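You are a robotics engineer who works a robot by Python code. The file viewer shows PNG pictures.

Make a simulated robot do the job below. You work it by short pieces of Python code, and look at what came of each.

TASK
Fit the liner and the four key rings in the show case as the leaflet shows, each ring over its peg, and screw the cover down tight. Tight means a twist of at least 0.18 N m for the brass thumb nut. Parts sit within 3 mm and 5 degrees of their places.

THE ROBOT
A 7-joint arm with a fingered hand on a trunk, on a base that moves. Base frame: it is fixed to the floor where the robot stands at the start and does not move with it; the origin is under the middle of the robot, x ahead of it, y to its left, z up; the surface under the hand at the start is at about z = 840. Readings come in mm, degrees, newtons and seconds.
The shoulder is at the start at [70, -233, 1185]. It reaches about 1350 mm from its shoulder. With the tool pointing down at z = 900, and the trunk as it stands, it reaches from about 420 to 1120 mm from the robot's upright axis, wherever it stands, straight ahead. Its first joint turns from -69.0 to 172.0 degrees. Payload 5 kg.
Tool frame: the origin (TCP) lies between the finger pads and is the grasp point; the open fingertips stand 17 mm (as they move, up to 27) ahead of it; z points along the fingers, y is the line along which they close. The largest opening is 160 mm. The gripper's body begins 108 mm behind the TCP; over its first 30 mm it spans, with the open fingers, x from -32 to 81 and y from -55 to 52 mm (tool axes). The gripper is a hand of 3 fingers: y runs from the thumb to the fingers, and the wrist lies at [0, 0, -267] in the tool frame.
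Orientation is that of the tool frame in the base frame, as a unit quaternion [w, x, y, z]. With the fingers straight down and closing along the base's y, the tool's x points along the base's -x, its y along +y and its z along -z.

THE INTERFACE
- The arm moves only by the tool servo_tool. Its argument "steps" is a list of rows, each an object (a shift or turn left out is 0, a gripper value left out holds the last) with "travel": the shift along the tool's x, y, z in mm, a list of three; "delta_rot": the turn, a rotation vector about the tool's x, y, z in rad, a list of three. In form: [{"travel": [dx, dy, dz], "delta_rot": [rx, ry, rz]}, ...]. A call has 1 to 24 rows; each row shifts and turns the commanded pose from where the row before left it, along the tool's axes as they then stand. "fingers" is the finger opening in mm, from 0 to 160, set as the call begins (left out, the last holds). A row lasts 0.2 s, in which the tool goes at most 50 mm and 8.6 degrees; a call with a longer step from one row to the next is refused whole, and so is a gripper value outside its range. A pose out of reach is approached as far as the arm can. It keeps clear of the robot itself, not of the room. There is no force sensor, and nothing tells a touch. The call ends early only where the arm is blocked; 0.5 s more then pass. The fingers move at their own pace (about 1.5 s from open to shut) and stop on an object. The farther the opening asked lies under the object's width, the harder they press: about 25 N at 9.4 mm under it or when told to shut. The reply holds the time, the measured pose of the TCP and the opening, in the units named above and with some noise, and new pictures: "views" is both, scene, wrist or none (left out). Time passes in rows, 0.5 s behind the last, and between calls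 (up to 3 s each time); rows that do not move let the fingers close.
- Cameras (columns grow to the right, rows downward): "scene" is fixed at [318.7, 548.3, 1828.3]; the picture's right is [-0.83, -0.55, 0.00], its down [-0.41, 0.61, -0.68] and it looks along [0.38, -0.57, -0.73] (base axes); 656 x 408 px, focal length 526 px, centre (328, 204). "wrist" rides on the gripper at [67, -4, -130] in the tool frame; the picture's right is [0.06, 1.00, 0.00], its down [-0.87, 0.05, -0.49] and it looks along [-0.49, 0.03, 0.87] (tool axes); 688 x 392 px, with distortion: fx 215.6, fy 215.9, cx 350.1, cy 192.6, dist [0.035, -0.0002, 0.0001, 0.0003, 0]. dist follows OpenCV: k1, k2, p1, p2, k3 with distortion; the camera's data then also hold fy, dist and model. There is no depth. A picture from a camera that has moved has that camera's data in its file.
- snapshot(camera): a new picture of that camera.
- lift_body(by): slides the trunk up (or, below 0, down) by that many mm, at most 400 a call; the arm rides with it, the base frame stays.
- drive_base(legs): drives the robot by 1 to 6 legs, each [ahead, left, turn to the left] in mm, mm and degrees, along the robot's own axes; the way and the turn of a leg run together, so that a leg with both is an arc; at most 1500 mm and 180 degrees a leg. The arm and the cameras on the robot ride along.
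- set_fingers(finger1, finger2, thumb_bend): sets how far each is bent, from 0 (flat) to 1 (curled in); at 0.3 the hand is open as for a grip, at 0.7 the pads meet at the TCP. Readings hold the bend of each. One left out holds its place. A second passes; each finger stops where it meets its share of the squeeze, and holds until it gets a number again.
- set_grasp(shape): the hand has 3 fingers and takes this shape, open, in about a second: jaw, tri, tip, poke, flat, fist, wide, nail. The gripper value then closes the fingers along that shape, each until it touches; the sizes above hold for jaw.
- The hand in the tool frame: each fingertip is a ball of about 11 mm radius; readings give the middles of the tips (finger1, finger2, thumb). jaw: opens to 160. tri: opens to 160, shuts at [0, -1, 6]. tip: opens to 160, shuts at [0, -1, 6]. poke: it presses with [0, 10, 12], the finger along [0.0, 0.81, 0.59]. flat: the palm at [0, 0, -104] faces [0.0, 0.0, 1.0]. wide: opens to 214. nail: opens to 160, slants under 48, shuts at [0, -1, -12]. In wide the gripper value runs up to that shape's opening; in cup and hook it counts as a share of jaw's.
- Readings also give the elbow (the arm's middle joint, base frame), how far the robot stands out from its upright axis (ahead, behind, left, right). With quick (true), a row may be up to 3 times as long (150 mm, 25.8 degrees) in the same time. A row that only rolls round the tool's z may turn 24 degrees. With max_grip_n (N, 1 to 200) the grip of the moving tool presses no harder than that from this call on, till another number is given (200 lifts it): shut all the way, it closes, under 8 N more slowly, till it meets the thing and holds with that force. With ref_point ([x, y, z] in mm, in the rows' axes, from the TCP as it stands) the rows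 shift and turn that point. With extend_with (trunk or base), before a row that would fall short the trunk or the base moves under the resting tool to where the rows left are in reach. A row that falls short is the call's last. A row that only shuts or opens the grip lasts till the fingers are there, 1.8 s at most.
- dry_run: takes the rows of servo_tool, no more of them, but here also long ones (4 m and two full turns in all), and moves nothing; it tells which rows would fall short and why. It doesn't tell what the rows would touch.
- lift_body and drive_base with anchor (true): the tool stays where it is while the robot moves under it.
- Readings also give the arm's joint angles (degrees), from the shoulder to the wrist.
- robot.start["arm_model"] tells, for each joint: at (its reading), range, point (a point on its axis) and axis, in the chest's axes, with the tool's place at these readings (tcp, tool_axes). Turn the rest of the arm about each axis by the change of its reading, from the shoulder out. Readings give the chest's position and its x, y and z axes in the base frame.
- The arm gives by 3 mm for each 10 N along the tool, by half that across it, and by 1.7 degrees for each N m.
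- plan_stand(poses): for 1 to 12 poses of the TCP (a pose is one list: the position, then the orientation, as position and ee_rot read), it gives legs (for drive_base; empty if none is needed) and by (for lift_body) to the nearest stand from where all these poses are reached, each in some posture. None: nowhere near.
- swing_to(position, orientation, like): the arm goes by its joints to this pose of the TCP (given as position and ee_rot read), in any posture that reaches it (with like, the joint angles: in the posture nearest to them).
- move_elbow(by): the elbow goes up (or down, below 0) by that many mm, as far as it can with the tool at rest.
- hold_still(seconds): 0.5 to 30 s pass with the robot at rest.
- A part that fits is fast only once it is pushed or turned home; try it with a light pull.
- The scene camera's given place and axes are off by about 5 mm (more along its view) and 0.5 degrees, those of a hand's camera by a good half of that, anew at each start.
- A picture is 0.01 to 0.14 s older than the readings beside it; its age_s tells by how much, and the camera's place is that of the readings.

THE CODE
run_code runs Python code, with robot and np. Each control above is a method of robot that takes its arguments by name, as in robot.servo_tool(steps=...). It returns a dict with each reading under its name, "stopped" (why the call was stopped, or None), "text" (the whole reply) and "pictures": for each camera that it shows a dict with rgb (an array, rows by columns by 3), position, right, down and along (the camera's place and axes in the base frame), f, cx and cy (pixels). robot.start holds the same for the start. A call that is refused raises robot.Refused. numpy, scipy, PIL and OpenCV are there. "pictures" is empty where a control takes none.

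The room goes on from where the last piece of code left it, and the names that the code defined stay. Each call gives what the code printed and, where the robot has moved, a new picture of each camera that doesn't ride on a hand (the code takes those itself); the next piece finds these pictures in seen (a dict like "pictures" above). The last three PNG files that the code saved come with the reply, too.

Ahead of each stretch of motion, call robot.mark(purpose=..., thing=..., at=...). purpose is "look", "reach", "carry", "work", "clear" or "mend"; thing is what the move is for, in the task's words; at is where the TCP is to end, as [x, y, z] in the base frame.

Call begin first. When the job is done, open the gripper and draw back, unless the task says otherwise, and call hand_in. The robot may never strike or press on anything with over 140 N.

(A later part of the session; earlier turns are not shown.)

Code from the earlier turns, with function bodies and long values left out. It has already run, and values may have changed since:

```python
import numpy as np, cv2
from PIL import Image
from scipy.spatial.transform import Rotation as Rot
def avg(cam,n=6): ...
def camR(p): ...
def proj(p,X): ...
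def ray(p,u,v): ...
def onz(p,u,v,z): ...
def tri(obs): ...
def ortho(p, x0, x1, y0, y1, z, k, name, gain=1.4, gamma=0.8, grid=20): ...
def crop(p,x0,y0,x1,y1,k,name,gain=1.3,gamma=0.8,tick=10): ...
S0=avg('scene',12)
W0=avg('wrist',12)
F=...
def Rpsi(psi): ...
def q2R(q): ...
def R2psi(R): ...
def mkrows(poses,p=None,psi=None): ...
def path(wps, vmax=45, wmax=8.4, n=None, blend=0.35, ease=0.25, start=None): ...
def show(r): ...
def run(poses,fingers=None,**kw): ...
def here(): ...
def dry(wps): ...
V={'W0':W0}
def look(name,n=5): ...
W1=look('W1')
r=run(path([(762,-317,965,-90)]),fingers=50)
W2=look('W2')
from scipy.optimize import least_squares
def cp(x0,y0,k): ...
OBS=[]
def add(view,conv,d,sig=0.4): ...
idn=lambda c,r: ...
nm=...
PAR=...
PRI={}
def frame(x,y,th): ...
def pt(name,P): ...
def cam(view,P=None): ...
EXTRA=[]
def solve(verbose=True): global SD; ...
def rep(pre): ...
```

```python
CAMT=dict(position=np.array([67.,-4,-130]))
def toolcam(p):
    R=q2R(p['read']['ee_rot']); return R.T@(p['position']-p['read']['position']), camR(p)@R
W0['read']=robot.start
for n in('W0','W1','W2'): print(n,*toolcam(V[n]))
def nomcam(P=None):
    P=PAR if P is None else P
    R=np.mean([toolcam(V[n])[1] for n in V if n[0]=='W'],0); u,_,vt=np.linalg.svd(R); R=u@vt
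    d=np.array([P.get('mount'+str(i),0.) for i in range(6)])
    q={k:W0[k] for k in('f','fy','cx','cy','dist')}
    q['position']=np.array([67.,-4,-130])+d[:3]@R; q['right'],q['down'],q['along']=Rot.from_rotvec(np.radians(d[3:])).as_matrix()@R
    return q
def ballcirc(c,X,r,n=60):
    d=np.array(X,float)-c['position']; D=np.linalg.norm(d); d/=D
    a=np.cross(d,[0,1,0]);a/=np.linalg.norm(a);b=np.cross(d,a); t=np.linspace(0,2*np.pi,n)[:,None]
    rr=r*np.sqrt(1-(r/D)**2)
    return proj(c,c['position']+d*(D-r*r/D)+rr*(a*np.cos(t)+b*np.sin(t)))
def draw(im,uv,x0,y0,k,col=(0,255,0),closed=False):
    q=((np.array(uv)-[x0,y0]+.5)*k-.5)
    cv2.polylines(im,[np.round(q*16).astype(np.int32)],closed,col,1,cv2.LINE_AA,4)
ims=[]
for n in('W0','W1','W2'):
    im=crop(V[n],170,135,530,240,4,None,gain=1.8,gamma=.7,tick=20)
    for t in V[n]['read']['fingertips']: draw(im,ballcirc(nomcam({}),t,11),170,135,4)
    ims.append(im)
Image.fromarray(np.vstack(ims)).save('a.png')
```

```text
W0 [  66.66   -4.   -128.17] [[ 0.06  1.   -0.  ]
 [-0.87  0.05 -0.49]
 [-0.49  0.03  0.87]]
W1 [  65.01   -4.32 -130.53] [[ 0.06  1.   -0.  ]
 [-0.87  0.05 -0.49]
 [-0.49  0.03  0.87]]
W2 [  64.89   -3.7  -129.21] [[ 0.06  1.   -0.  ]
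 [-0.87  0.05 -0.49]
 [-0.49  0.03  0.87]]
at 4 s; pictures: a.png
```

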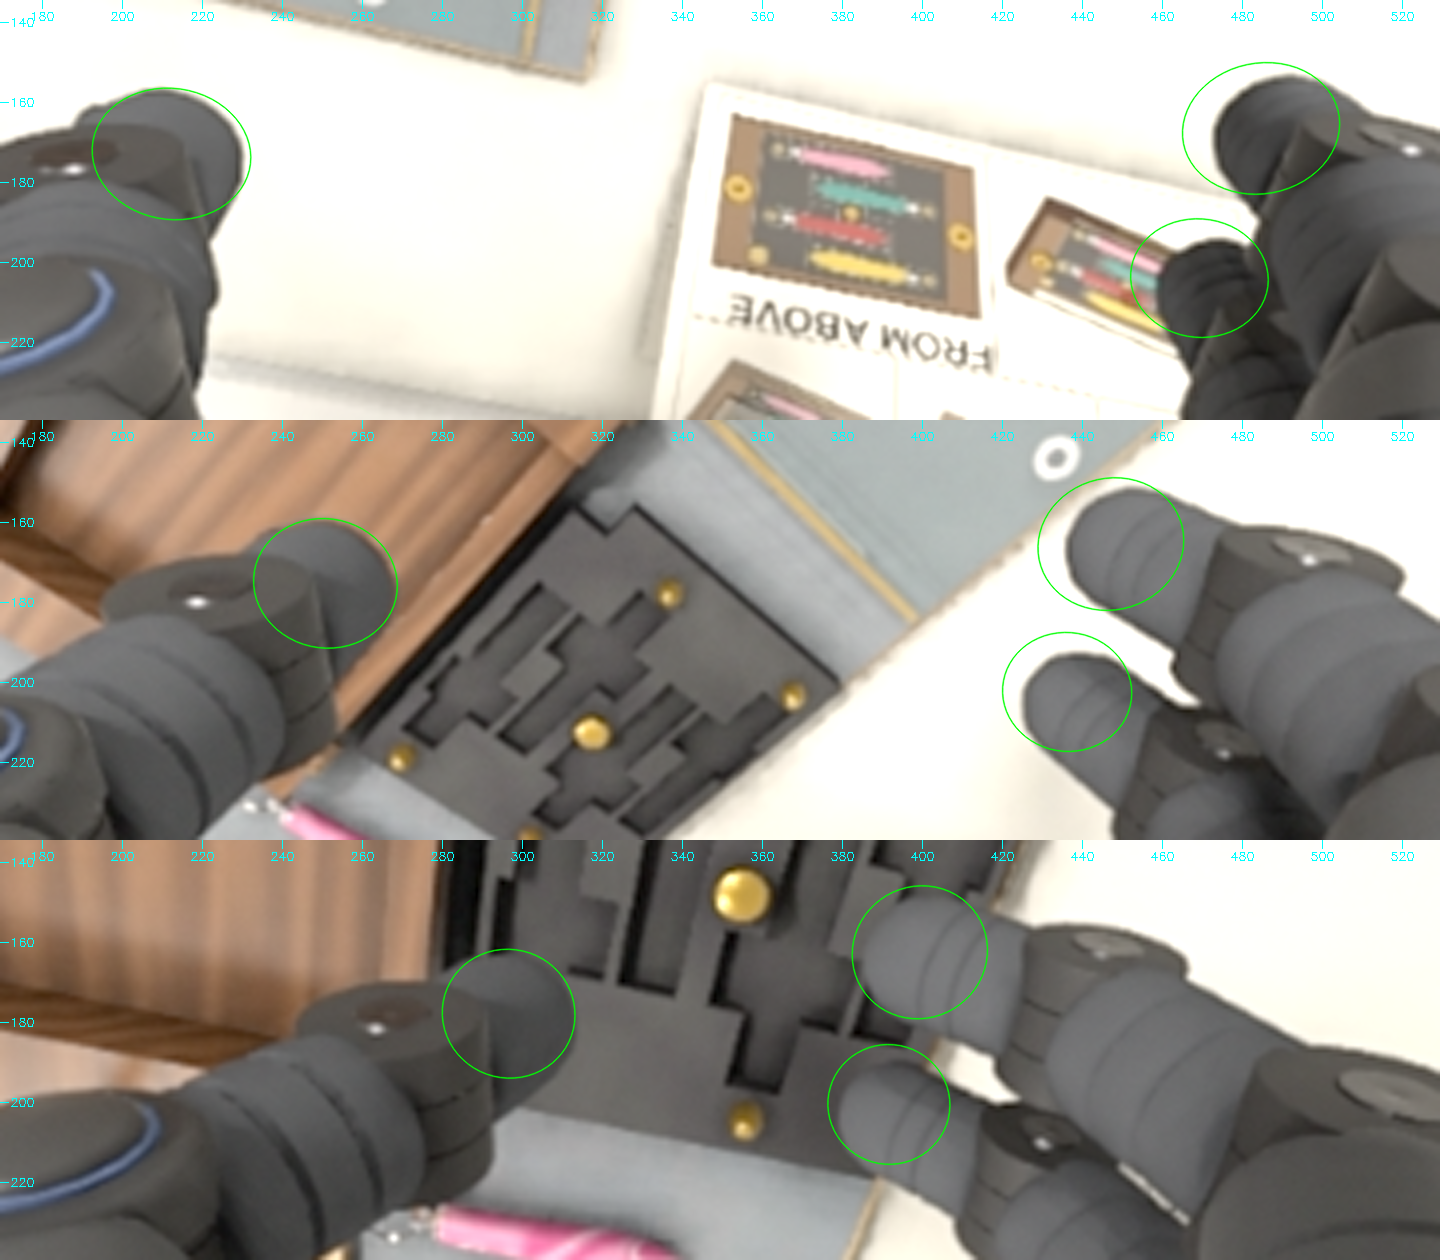

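```python
for n in('W1','W2'): print(np.array([r['pictures']['wrist']['position'] for r in V[n]['rs']]))
def zoomat(view,X,half,size=340,gain=1.8,gamma=.6):
    u,v=np.round(proj(cam(view),X)).astype(int); k=max(1,size//(2*half))
    im=crop(V[view],max(u-half,0),max(v-half,0),u+half,v+half,k,None,gain=gain,gamma=gamma,tick=0)
    return cv2.resize(im,(size,size))
rows=[]
for n in('lknob','cknob','pNL','pFR'):
    rows.append(np.hstack([zoomat(v,pt(n,PAR),h) if not(v=='W2' and n=='cknob') else np.zeros((340,340,3),np.uint8) for v,h in(('S0',10),('W0',12),('W1',12),('W2',14))]))
Image.fromarray(np.vstack(rows)).save('a.png')
S1=avg('scene',6); crop(S1,325,85,425,185,12,'b.png',gain=2,gamma=.6)
```

```text
[[ 694.8 -112.4 1182.1]
 [ 694.8 -112.4 1182.1]
 [ 694.8 -112.4 1182.1]
 [ 694.8 -112.4 1182.1]
 [ 694.8 -112.4 1182.1]]
[[ 758.5 -249.7 1096.8]
 [ 758.5 -249.7 1096.8]
 [ 758.5 -249.7 1096.8]
 [ 758.5 -249.7 1096.8]
 [ 758.5 -249.7 1096.8]]
at 4 s; pictures: a.png, b.png
```

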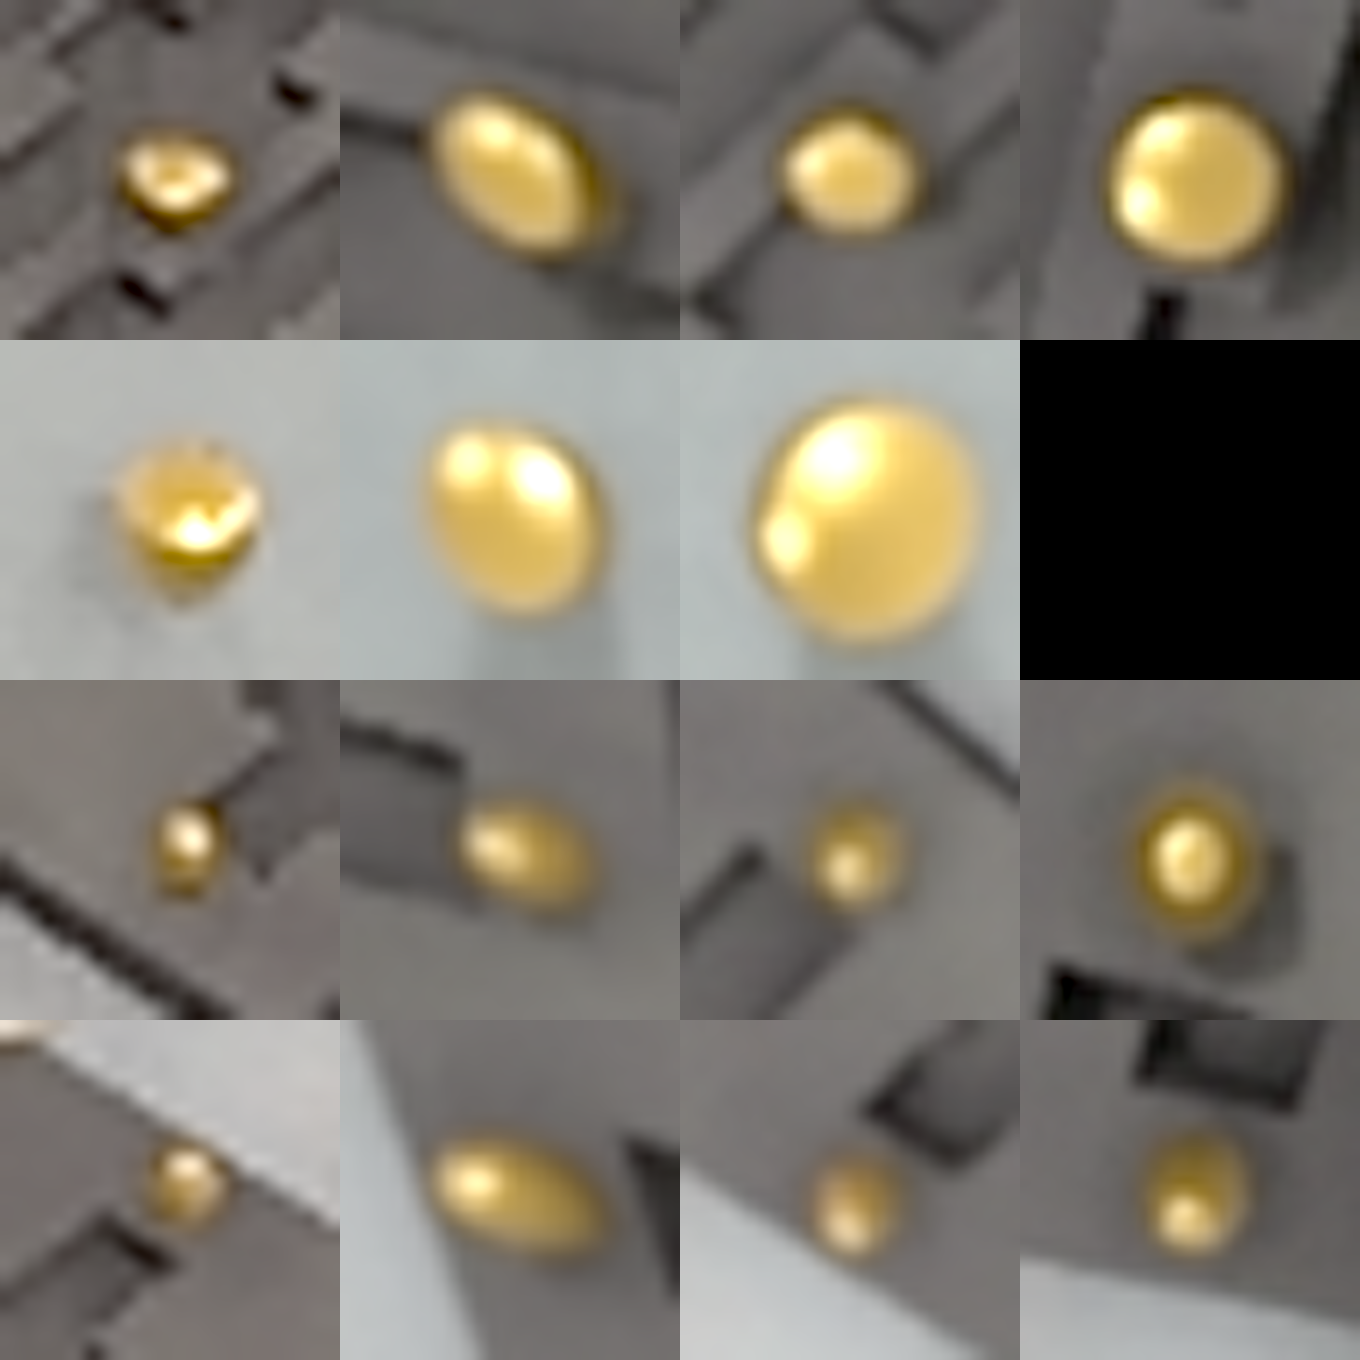

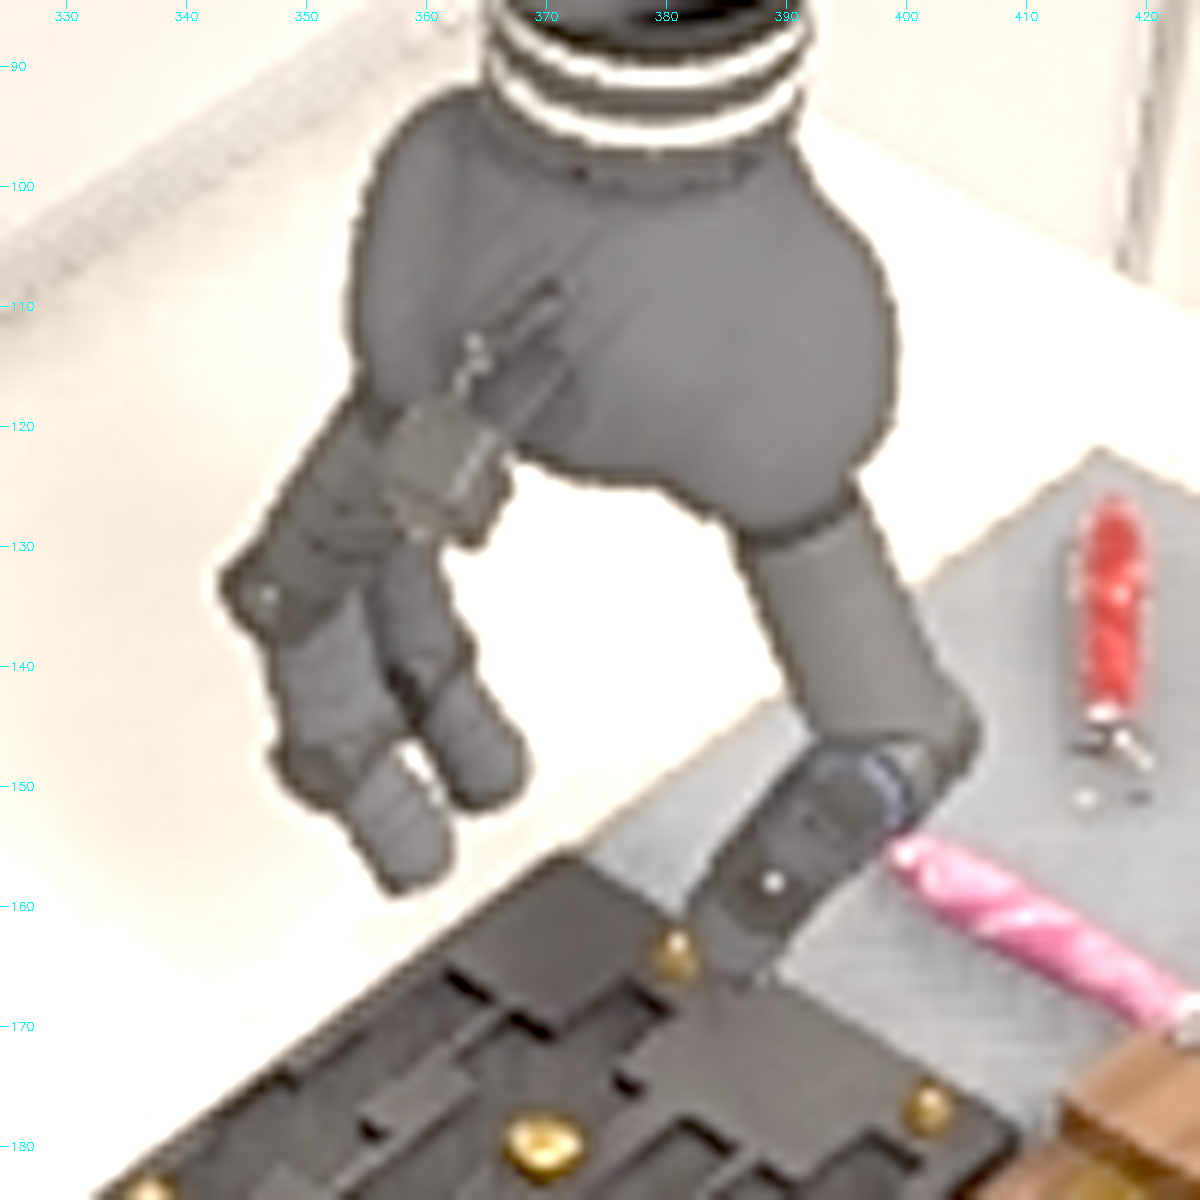

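```python
from scipy.ndimage import map_coordinates
EDG={}  # key -> (view, A, B, ts, pts, normals, sigma)
def findedge(p,c,A,B,t0=0.08,t1=0.92,rng=2.2,n=None,chan=None,pol=0):
    A=np.array(A,float);B=np.array(B,float)
    L=np.linalg.norm(proj(c,A+(B-A)*t1)-proj(c,A+(B-A)*t0)); n=n or int(np.clip(L/5,2,14))
    ts=t0+(np.arange(n)+.5)/n*(t1-t0); out=[]
    img=p['rgb']
    for t in ts:
        q=proj(c,A+(B-A)*t); d=proj(c,A+(B-A)*(t+1e-3))-q; d/=np.linalg.norm(d); nn=np.array([-d[1],d[0]])
        s=np.arange(-rng-1,rng+1.001,0.1); hw=min(L/n/2,4); al=np.linspace(-hw,hw,9)
        G=q+s[:,None,None]*nn+al[None,:,None]*d
        pr=np.stack([map_coordinates(IMF(p,ch),[G[...,1],G[...,0]],order=3,prefilter=False,mode='nearest').mean(1) for ch in range(3)],1)
        g=pr[10:]-pr[:-10]; sm=s[5:-5]
        m=np.linalg.norm(g,axis=1) if pol==0 else np.maximum(pol*g.sum(1),0)/1.73
        i=np.argmax(m)
        if i<2 or i>len(m)-3 or m[i]<3: continue
        out.append((t,q+sm[i]*nn,nn,m[i]))
    return out
from scipy.ndimage import spline_filter
_IMF={}
def IMF(p,ch):
    k=(id(p['rgb']),ch)
    if k not in _IMF: _IMF[k]=(p['rgb'],spline_filter(p['rgb'][...,ch].astype(float),order=3,mode='nearest'))
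    return _IMF[k][1]
EL=[]
def edge(view,a,b,t0=.08,t1=.92,sig=.35,**kw): EL.append((view,a,b,t0,t1,sig,kw))
def refind():
    EDG.clear()
    for j,(view,a,b,t0,t1,sig,kw) in enumerate(EL):
        o=findedge(V[view],cam(view),pt(a,PAR),pt(b,PAR),t0,t1,**kw)
        if o: EDG[j]=(view,a,b,np.array([x[0] for x in o]),np.array([x[1] for x in o]),np.array([x[2] for x in o]),sig*max(1,np.sqrt(len(o)/4)))
def edgeres(P,raw=False):
    out=[];cs={}
    for view,a,b,ts,q,nn,sig in EDG.values():
        if view not in cs: cs[view]=cam(view,P)
        A,B=pt(a,P),pt(b,P); e=((proj(cs[view],A+(B-A)*ts[:,None])-q)*nn).sum(1)
        out.append((view,a,b,e) if raw else e/sig)
    return out if raw else (np.concatenate(out) if out else [])
EXTRA[:]=[edgeres]
for a,b,t0,t1 in[('L_n1','L_FL',.05,.95),('L_n1','L_ni',.2,.8),('L_ni','L_n2',.2,.8),('L_n2','L_NR',.05,.55),('L_FR','L_NR',.05,.75),('L_FL','L_FR',.05,.45),
  ('C_-i-i_r','C_+i-i_r',.35,.95),('C_-i-o_r','C_+i-o_r',.45,.92),('C_-i+i_r','C_+i+i_r',.05,.72),('C_-i+o_r','C_+i+o_r',.05,.72),('C_+i-o_b','C_+i+o_b',.03,.6),('C_+o-o_b','C_+o+o_b',.03,.2),('C_+i-o_b','C_+o-o_b',.15,.85)]: edge('W2',a,b,t0,t1)
for a,b,t0,t1 in[('L_n1','L_FL',.05,.95),('L_n2','L_NR',.05,.95),('L_FR','L_NR',.05,.9),('L_FL','L_FR',.05,.95),
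  ('C_-i-i_r','C_+i-i_r',.1,.92),('C_-i-o_r','C_+i-o_r',.1,.9),('C_-i+o_r','C_+i+o_r',.1,.85),('C_+i-o_b','C_+i+o_b',.03,.4),('C_+o-o_b','C_+o+o_b',.03,.38),('C_+i-o_b','C_+o-o_b',.15,.85),
  ('C_-i-o_b','C_-i+o_b',.15,.9),('C_-o-o_b','C_-o+o_b',.1,.9),('C_-i-o_b','C_-o-o_b',.15,.85),('C_-i+o_b','C_-o+o_b',.15,.85)]: edge('W1',a,b,t0,t1,rng=1.6)
for a,b,t0,t1 in[('L_FR','L_NR',.05,.95),('L_FL','L_FR',.2,.95),('C_-i+i_r','C_+i+i_r',.15,.85),('C_+i-o_b','C_+i+o_b',.05,.95),('C_+o-o_b','C_+o+o_b',.05,.45),('C_-o-o_b','C_-o+o_b',.05,.95),('C_-i+o_r','C_+i+o_r',.15,.85),('C_-i+o_b','C_-o+o_b',.15,.85),('C_+i+o_b','C_+o+o_b',.15,.85)]: edge('S0',a,b,t0,t1,rng=1.4,sig=.25)
OBS[:]=[(o[0],o[1],o[2],o[3],max(o[4],.8) if o[1][:2] in('C_','L_') else o[4]) for o in OBS]
for it in range(2): refind(); solve(it==1)
for pre in('C','L','scene','mount','lknob','cknob','hole','board','W'): rep(pre)
for v,a,b,e in edgeres(PAR,True): print(v,a,b,len(e),'%.2f %.2f'%(e.mean(),e.std()))
def seg(im,c,A,B,x0,y0,k,col=(0,255,0)):
    draw(im,proj(c,np.linspace(A,B,12)),x0,y0,k,col)
def overlay(view,x0,y0,x1,y1,k,name,gain=1.7,gamma=.7,extra=None):
    im=crop(V[view],x0,y0,x1,y1,k,None,gain=gain,gamma=gamma,tick=20); c=cam(view)
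    for j,(vw,a,b,t0,t1,sig,kw) in enumerate(EL):
        if vw==view:
            seg(im,c,pt(a,PAR),pt(b,PAR),x0,y0,k)
            if j in EDG:
                for q in EDG[j][4]: cv2.circle(im,tuple(np.round((q-[x0,y0]+.5)*k-.5).astype(int)),2,(255,0,0),-1)
    if extra: extra(im,c,x0,y0,k)
    Image.fromarray(im).save(name)
overlay('W2',70,0,460,230,4,'a.png'); overlay('W1',130,10,400,270,5,'b.png'); overlay('S0',322,150,480,270,9,'c.png')
```

```text
cost 77.73938504472832 536
  big ('W0', 'L_FL') [1.3  1.84]
  big ('W0', 'L_FR') [0.07 1.97]
  big ('W2', 'L_FL') [1.71 0.46]
  big ('W2', 'C_-i+i_r') [ 0.38 -2.03]
  big ('W1', 'L_FL') [1.91 0.14]
Cx=612.95(1.0)  Cy=-285.69(1.0)  Cth=-10.01(0.2)  CLo=114.80(0.5)  CLi=84.53(0.4)  CLs=100.71(0.9)  CWo=78.33(0.3)  CWi=66.90(0.3)  Czb=889.42(3.2)  Czr=877.69(3.2)  Czs=905.05(3.7)
Lx=766.00(1.4)  Ly=-319.64(1.3)  Lth=169.84(0.2)  LL=85.78(0.5)  LW=68.04(0.4)  Lna=16.53(0.3)  Lnb=16.17(0.3)  Lz=866.49(3.4)
scene0=0.53(3.5)  scene1=-4.30(3.6)  scene2=-2.11(4.0)  scene3=0.19(0.1)  scene4=0.03(0.2)  scene5=-0.08(0.2)
mount0=-2.48(1.2)  mount1=-1.14(1.7)  mount2=1.14(2.6)  mount3=0.11(0.1)  mount4=-0.14(0.1)  mount5=-0.07(0.2)
lknob.x=765.30(1.5)  lknob.y=-318.86(1.9)  lknob.z=877.84(4.1)
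cknob.x=749.57(1.3)  cknob.y=-105.44(1.3)  cknob.z=886.08(4.2)
holeN.x=650.93(0.9)  holeN.y=-86.05(0.9)  holeN.z=873.33(3.4)  holeF.x=848.10(1.5)  holeF.y=-124.89(1.5)  holeF.z=872.48(3.8)
board.x=890.95(1.7)  board.y=-23.24(1.5)  board.z=856.63(3.7)
W0_0=-0.01(0.4)  W0_1=0.02(0.4)  W0_2=-0.11(0.4)  W0_3=-0.01(0.1)  W0_4=0.02(0.1)  W0_5=0.04(0.1)  W1_0=0.07(0.4)  W1_1=0.09(0.4)  W1_2=0.15(0.4)  W1_3=0.00(0.1)  W1_4=-0.16(0.1)  W1_5=-0.11(0.1)  W2_0=-0.09(0.4)  W2_1=-0.12(0.4)  W2_2=-0.02(0.4)  W2_3=0.02(0.1)  W2_4=0.08(0.1)  W2_5=0.05(0.1)
W2 L_n1 L_FL 14 -0.15 0.18
W2 L_n1 L_ni 2 -0.11 0.01
W2 L_ni L_n2 2 -0.01 0.21
W2 L_n2 L_NR 14 -0.16 0.09
W2 L_FR L_NR 14 -0.25 0.08
W2 L_FL L_FR 14 0.48 0.07
W2 C_-i-i_r C_+i-i_r 14 -0.00 0.06
W2 C_-i-o_r C_+i-o_r 14 0.05 0.09
W2 C_-i+i_r C_+i+i_r 14 -0.02 0.11
W2 C_-i+o_r C_+i+o_r 14 -0.05 0.09
W2 C_+i-o_b C_+i+o_b 14 -0.04 0.07
W2 C_+o-o_b C_+o+o_b 5 0.07 0.14
W2 C_+i-o_b C_+o-o_b 3 -0.06 0.05
W1 L_n1 L_FL 12 0.67 0.03
W1 L_n2 L_NR 14 0.20 0.11
W1 L_FR L_NR 11 0.38 0.04
W1 L_FL L_FR 14 -0.33 0.05
W1 C_-i-i_r C_+i-i_r 14 -0.01 0.04
W1 C_-i-o_r C_+i-o_r 14 -0.01 0.07
W1 C_-i+o_r C_+i+o_r 14 0.14 0.08
W1 C_+i-o_b C_+i+o_b 9 -0.07 0.07
W1 C_+o-o_b C_+o+o_b 9 0.08 0.64
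W1 C_+i-o_b C_+o-o_b 2 -0.19 0.00
W1 C_-i-o_b C_-i+o_b 14 -0.04 0.07
W1 C_-o-o_b C_-o+o_b 14 0.01 0.07
W1 C_-i-o_b C_-o-o_b 3 0.05 0.05
W1 C_-i+o_b C_-o+o_b 3 0.00 0.08
S0 L_FR L_NR 8 0.03 0.03
S0 L_FL L_FR 8 -0.08 0.06
S0 C_-i+i_r C_+i+i_r 7 0.03 0.11
S0 C_+i-o_b C_+i+o_b 10 -0.01 0.04
S0 C_+o-o_b C_+o+o_b 4 -0.03 0.04
S0 C_-o-o_b C_-o+o_b 11 0.06 0.05
S0 C_-i+o_r C_+i+o_r 7 0.24 0.03
S0 C_-i+o_b C_-o+o_b 2 0.79 0.70
S0 C_+i+o_b C_+o+o_b 2 -0.37 0.60
at 4 s; pictures: a.png, b.png, c.png
```

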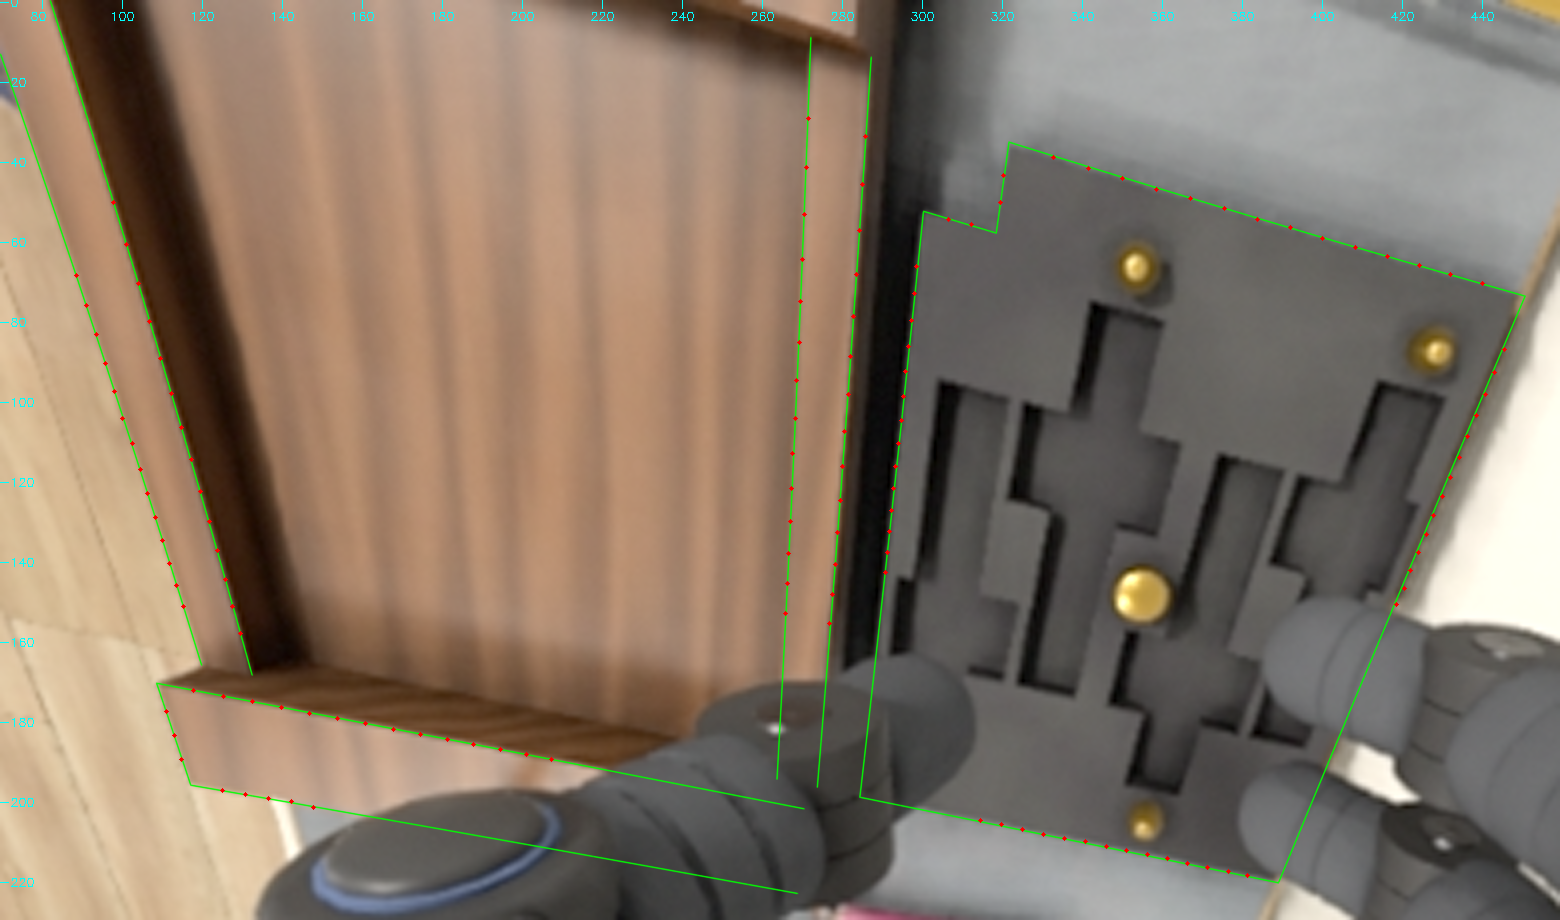

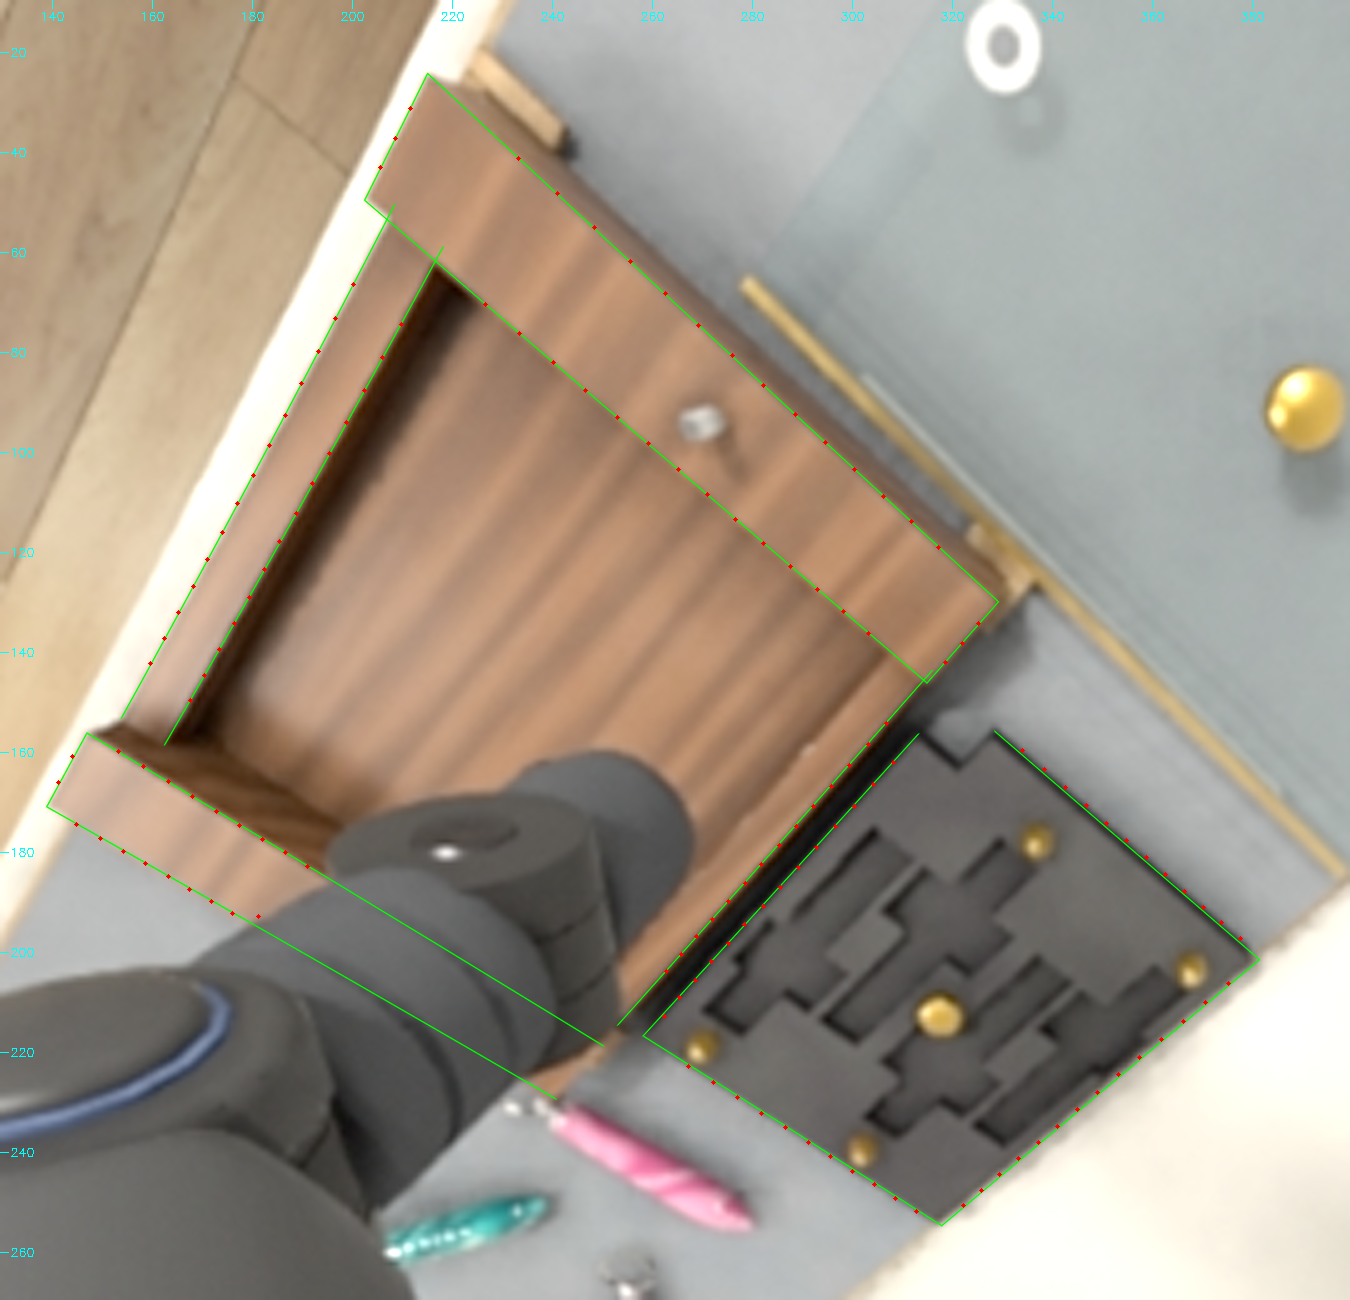

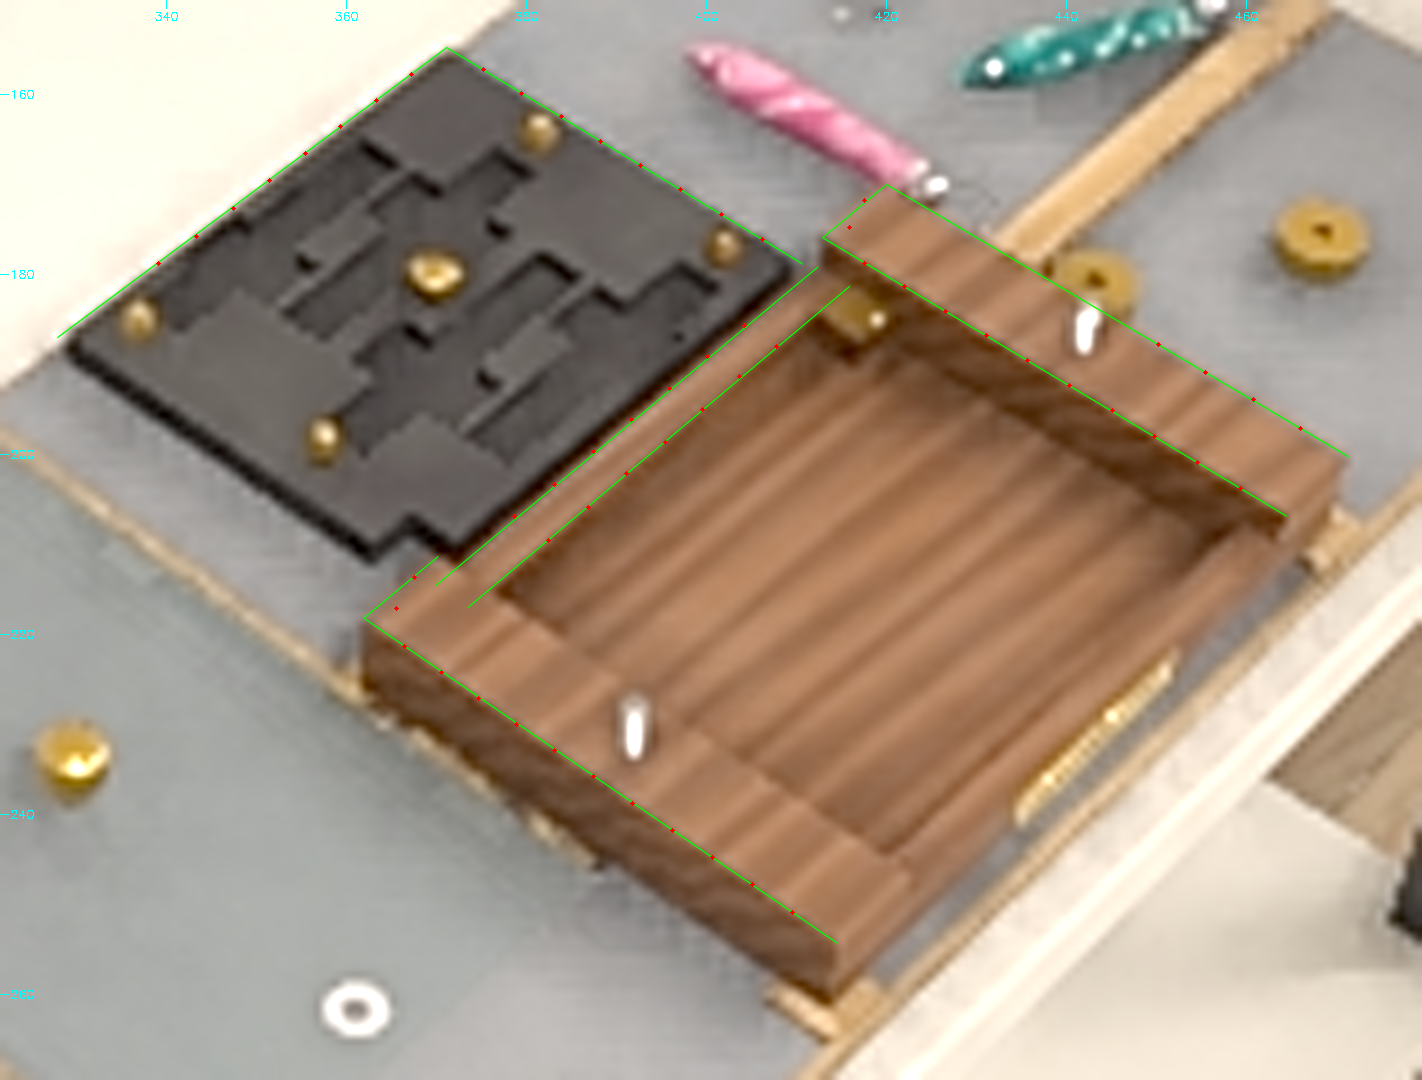

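```python
bad={('W2','L_FL','L_FR'),('W1','L_FL','L_FR'),('S0','L_FL','L_FR'),('W1','L_n1','L_FL'),('S0','C_-i+o_b','C_-o+o_b'),('S0','C_+i+o_b','C_+o+o_b')}
EL[:]=[e for e in EL if e[:3] not in bad]
for it in range(2): refind(); solve(False)
rep('L');rep('C');rep('board')
def toL(X):
    o,u,v=frame(PAR['Lx'],PAR['Ly'],PAR['Lth']); return np.array([(X-o)@u,(X-o)@v])
c2=cam('W2');f=cp(275,25,7)
pk={'Y':[(207,489),(331,521),(132,834),(165,840),(282,864),(346,880),(322,1016),(260,1004)],
'R':[(472,352),(603,388),(560,581),(632,601),(588,765),(517,752),(446,1046),(345,1023),(402,722),(329,700),(354,527),(437,545)],
'T':[(697,618),(812,647),(714,967),(770,982),(731,1110),(665,1098),(628,1215),(534,1196),(566,1073),(503,1058),(535,930)],
'P':[(976,491),(1095,520),(1028,699),(1047,706),(985,862),(957,856),(847,1132),(752,1112),(848,832),(786,812),(833,654),(915,670)]}
for k,l in pk.items(): print(k,[tuple(np.round(toL(onz(c2,*f(*q),PAR['Lz'])),1).tolist()) for q in l])
for n in('pNL','pFL','pFR','pNR','lknob'): print(n,toL(pt(n,PAR)),PAR[n+'.z'])
```

```text
Lx=765.83(1.4)  Ly=-319.31(1.3)  Lth=170.11(0.3)  LL=85.22(0.5)  LW=66.58(0.4)  Lna=16.16(0.3)  Lnb=16.35(0.3)  Lz=867.21(3.4)
Cx=613.52(1.0)  Cy=-286.44(1.1)  Cth=-9.80(0.2)  CLo=115.25(0.5)  CLi=84.87(0.4)  CLs=101.07(1.0)  CWo=78.68(0.3)  CWi=67.20(0.3)  Czb=888.83(3.3)  Czr=877.10(3.3)  Czs=904.36(3.8)
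board.x=890.63(1.7)  board.y=-22.32(1.5)  board.z=856.18(3.8)
Y [(36.6, 58.9), (36.8, 41.7), (-13.8, 63.7), (-13.6, 58.7), (-13.0, 40.7), (-13.1, 30.6), (-36.6, 30.3), (-36.9, 40.5)]
R [(61.3, 27.2), (61.4, 9.3), (36.9, 9.0), (36.8, -1.6), (13.0, -1.5), (12.4, 9.3), (-37.0, 9.5), (-36.9, 26.5), (12.6, 26.9), (13.1, 37.9), (36.8, 38.5), (37.4, 26.8)]
T [(36.8, -11.3), (36.9, -28.5), (-13.2, -29.4), (-13.5, -38.9), (-37.1, -39.8), (-37.6, -28.3), (-61.1, -28.4), (-61.3, -11.4), (-37.0, -11.0), (-36.9, -0.1), (-14.0, 0.1)]
P [(61.3, -43.6), (61.7, -60.9), (37.4, -61.5), (37.1, -64.6), (13.1, -64.9), (13.0, -60.3), (-36.4, -60.2), (-36.6, -43.3), (12.6, -42.8), (13.3, -32.6), (36.7, -31.8), (37.4, -44.1)]
pNL [70.18 18.45] 873.8689487540843
pFL [ 69.98 -51.84] 872.8877098998889
pFR [-71.   -20.08] 871.3246973732236
pNR [-71.93  49.49] 870.6244678789712
lknob [-0.01 -0.55] 877.0022730852226
at 4 s; pictures: none, as the robot has not moved
```

```python
_pt0=pt
PAR.update(Lb1=51.2,Lb2=19.0,Lhw=8.6,La1=61.3,La2=36.9,La3=13.0)
def pt(name,P):
    if name.startswith('L_') and ':' in name:   # L_:expr_a:expr_b[:expr_dz]
        s=name.split(':'); o,u,v=frame(P['Lx'],P['Ly'],P['Lth'])
        return o+eval(s[1],{},P)*u+eval(s[2],{},P)*v+[0,0,P['Lz']+(eval(s[3],{},P) if len(s)>3 else 0)]
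    return _pt0(name,P)
POCK={'Y':('Lb1',-1),'R':('Lb2',1),'T':('-Lb2',-1),'P':('-Lb1',1)}
def pedges(k):
    b,s=POCK[k]; S='' if s>0 else '-'; N='-' if s>0 else ''
    n=lambda a,bb:'L_:%s:%s'%(a,bb)
    return {'tip':(n(N+'La2',b+'-Lhw'),n(N+'La2',b+'+Lhw')),'head':(n(S+'La1',b+'-Lhw'),n(S+'La1',b+'+Lhw')),
      's+':(n(N+'La2',b+'+Lhw'),n(S+'La3',b+'+Lhw')),'s-':(n(N+'La2',b+'-Lhw'),n(S+'La3',b+'-Lhw')),
      'h+':(n(S+'La2',b+'+Lhw'),n(S+'La1',b+'+Lhw')),'h-':(n(S+'La2',b+'-Lhw'),n(S+'La1',b+'-Lhw'))}
use={'W2':{'Y':['s+','s-'],'R':['head','tip','s+','h+','h-'],'T':['tip','head','h+','h-'],'P':['head','h+','h-']},
     'W1':{'Y':['s+','head','h+'],'R':['s+','tip','h+'],'T':['head','h+','tip'],'P':['s+','tip','h+']},
     'W0':{'Y':['s+','head'],'R':['s+','tip'],'T':['head','h+'],'P':['s+','tip']}}
for vw,d in use.items():
    for k,l in d.items():
        for e in l: edge(vw,*pedges(k)[e],.2,.8,sig=.3 if vw=='W2' else .45,rng=1.5)
for it in range(2): refind(); solve(it==1)
for pre in('C','L','scene','mount','lknob','board'): rep(pre)
for v,a,b,e in edgeres(PAR,True):
    if a[0]=='L': print(v,a,b,len(e),'%.2f %.2f'%(e.mean(),e.std()))
overlay('W2',275,25,465,230,6,'a.png'); overlay('W1',250,145,390,265,9,'b.png'); overlay('W0',50,0,210,135,8,'c.png')
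```

```text
cost 43.24439379279431 569
  big ('W0', 'L_FR') [-0.11  1.68]
  big ('W2', 'C_-i+i_r') [ 0.35 -2.55]
Cx=613.67(1.0)  Cy=-286.22(1.0)  Cth=-9.81(0.2)  CLo=115.21(0.5)  CLi=84.84(0.4)  CLs=101.05(0.9)  CWo=78.61(0.3)  CWi=67.14(0.3)  Czb=889.32(3.2)  Czr=877.58(3.2)  Czs=904.84(3.7)
Lx=766.66(1.3)  Ly=-319.12(1.3)  Lth=170.10(0.2)  LL=84.89(0.4)  LW=67.15(0.4)  Lna=16.06(0.3)  Lnb=16.22(0.3)  Lz=868.43(3.3)  Lb1=50.92(0.3)  Lb2=18.95(0.1)  Lhw=8.80(0.1)  La1=61.44(0.3)  La2=36.95(0.2)  La3=6.77(3568.4)
scene0=-0.96(3.8)  scene1=-2.60(3.5)  scene2=-2.20(3.9)  scene3=0.12(0.1)  scene4=-0.02(0.2)  scene5=0.12(0.2)
mount0=-1.13(1.2)  mount1=-0.46(1.7)  mount2=1.17(2.6)  mount3=-0.01(0.1)  mount4=-0.13(0.1)  mount5=0.13(0.2)
lknob.x=766.38(1.5)  lknob.y=-319.17(1.9)  lknob.z=877.49(4.0)
board.x=890.62(1.7)  board.y=-22.28(1.5)  board.z=856.66(3.7)
W2 L_n1 L_FL 14 0.04 0.10
W2 L_n1 L_ni 2 -0.05 0.05
W2 L_ni L_n2 2 0.11 0.25
W2 L_n2 L_NR 14 -0.07 0.06
W2 L_FR L_NR 14 -0.08 0.06
W1 L_n2 L_NR 14 -0.22 0.12
W1 L_FR L_NR 11 0.03 0.05
S0 L_FR L_NR 8 0.01 0.03
W2 L_:La2:Lb1+Lhw L_:-La3:Lb1+Lhw 5 0.04 0.04
W2 L_:La2:Lb1-Lhw L_:-La3:Lb1-Lhw 5 -0.02 0.10
W2 L_:La1:Lb2-Lhw L_:La1:Lb2+Lhw 2 0.02 0.10
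W2 L_:-La2:Lb2-Lhw L_:-La2:Lb2+Lhw 2 0.05 0.05
W2 L_:-La2:Lb2+Lhw L_:La3:Lb2+Lhw 4 -0.01 0.10
W2 L_:La2:Lb2+Lhw L_:La1:Lb2+Lhw 3 0.06 0.05
W2 L_:La2:Lb2-Lhw L_:La1:Lb2-Lhw 3 -0.02 0.08
W2 L_:La2:-Lb2-Lhw L_:La2:-Lb2+Lhw 2 0.03 0.00
W2 L_:-La1:-Lb2-Lhw L_:-La1:-Lb2+Lhw 2 -0.04 0.05
W2 L_:-La2:-Lb2+Lhw L_:-La1:-Lb2+Lhw 2 -0.04 0.05
W2 L_:-La2:-Lb2-Lhw L_:-La1:-Lb2-Lhw 2 0.07 0.05
W2 L_:La1:-Lb1-Lhw L_:La1:-Lb1+Lhw 2 -0.03 0.05
W2 L_:La2:-Lb1+Lhw L_:La1:-Lb1+Lhw 3 -0.05 0.05
W2 L_:La2:-Lb1-Lhw L_:La1:-Lb1-Lhw 3 -0.16 0.05
W1 L_:La2:Lb1+Lhw L_:-La3:Lb1+Lhw 2 0.22 0.00
W1 L_:-La1:Lb1-Lhw L_:-La1:Lb1+Lhw 2 -0.00 0.00
W1 L_:-La2:Lb1+Lhw L_:-La1:Lb1+Lhw 2 0.27 0.05
W1 L_:-La2:Lb2+Lhw L_:La3:Lb2+Lhw 2 -0.26 0.05
W1 L_:-La2:Lb2-Lhw L_:-La2:Lb2+Lhw 2 0.04 0.05
W1 L_:La2:Lb2+Lhw L_:La1:Lb2+Lhw 2 -0.01 0.00
W1 L_:-La1:-Lb2-Lhw L_:-La1:-Lb2+Lhw 2 -0.01 0.00
W1 L_:-La2:-Lb2+Lhw L_:-La1:-Lb2+Lhw 2 -0.04 0.05
W1 L_:La2:-Lb2-Lhw L_:La2:-Lb2+Lhw 2 0.31 0.00
W1 L_:-La2:-Lb1+Lhw L_:La3:-Lb1+Lhw 2 -0.05 0.05
W1 L_:-La2:-Lb1-Lhw L_:-La2:-Lb1+Lhw 2 0.04 0.05
W1 L_:La2:-Lb1+Lhw L_:La1:-Lb1+Lhw 2 0.05 0.05
W0 L_:La2:Lb1+Lhw L_:-La3:Lb1+Lhw 4 0.11 0.07
W0 L_:-La1:Lb1-Lhw L_:-La1:Lb1+Lhw 2 0.03 0.05
W0 L_:-La2:Lb2+Lhw L_:La3:Lb2+Lhw 4 -0.02 0.04
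W0 L_:-La2:Lb2-Lhw L_:-La2:Lb2+Lhw 2 0.07 0.00
W0 L_:-La1:-Lb2-Lhw L_:-La1:-Lb2+Lhw 2 0.01 0.05
W0 L_:-La2:-Lb2+Lhw L_:-La1:-Lb2+Lhw 2 0.04 0.05
W0 L_:-La2:-Lb1+Lhw L_:La3:-Lb1+Lhw 3 0.12 0.14
W0 L_:-La2:-Lb1-Lhw L_:-La2:-Lb1+Lhw 2 0.06 0.00
at 4 s; pictures: a.png, b.png, c.png
```

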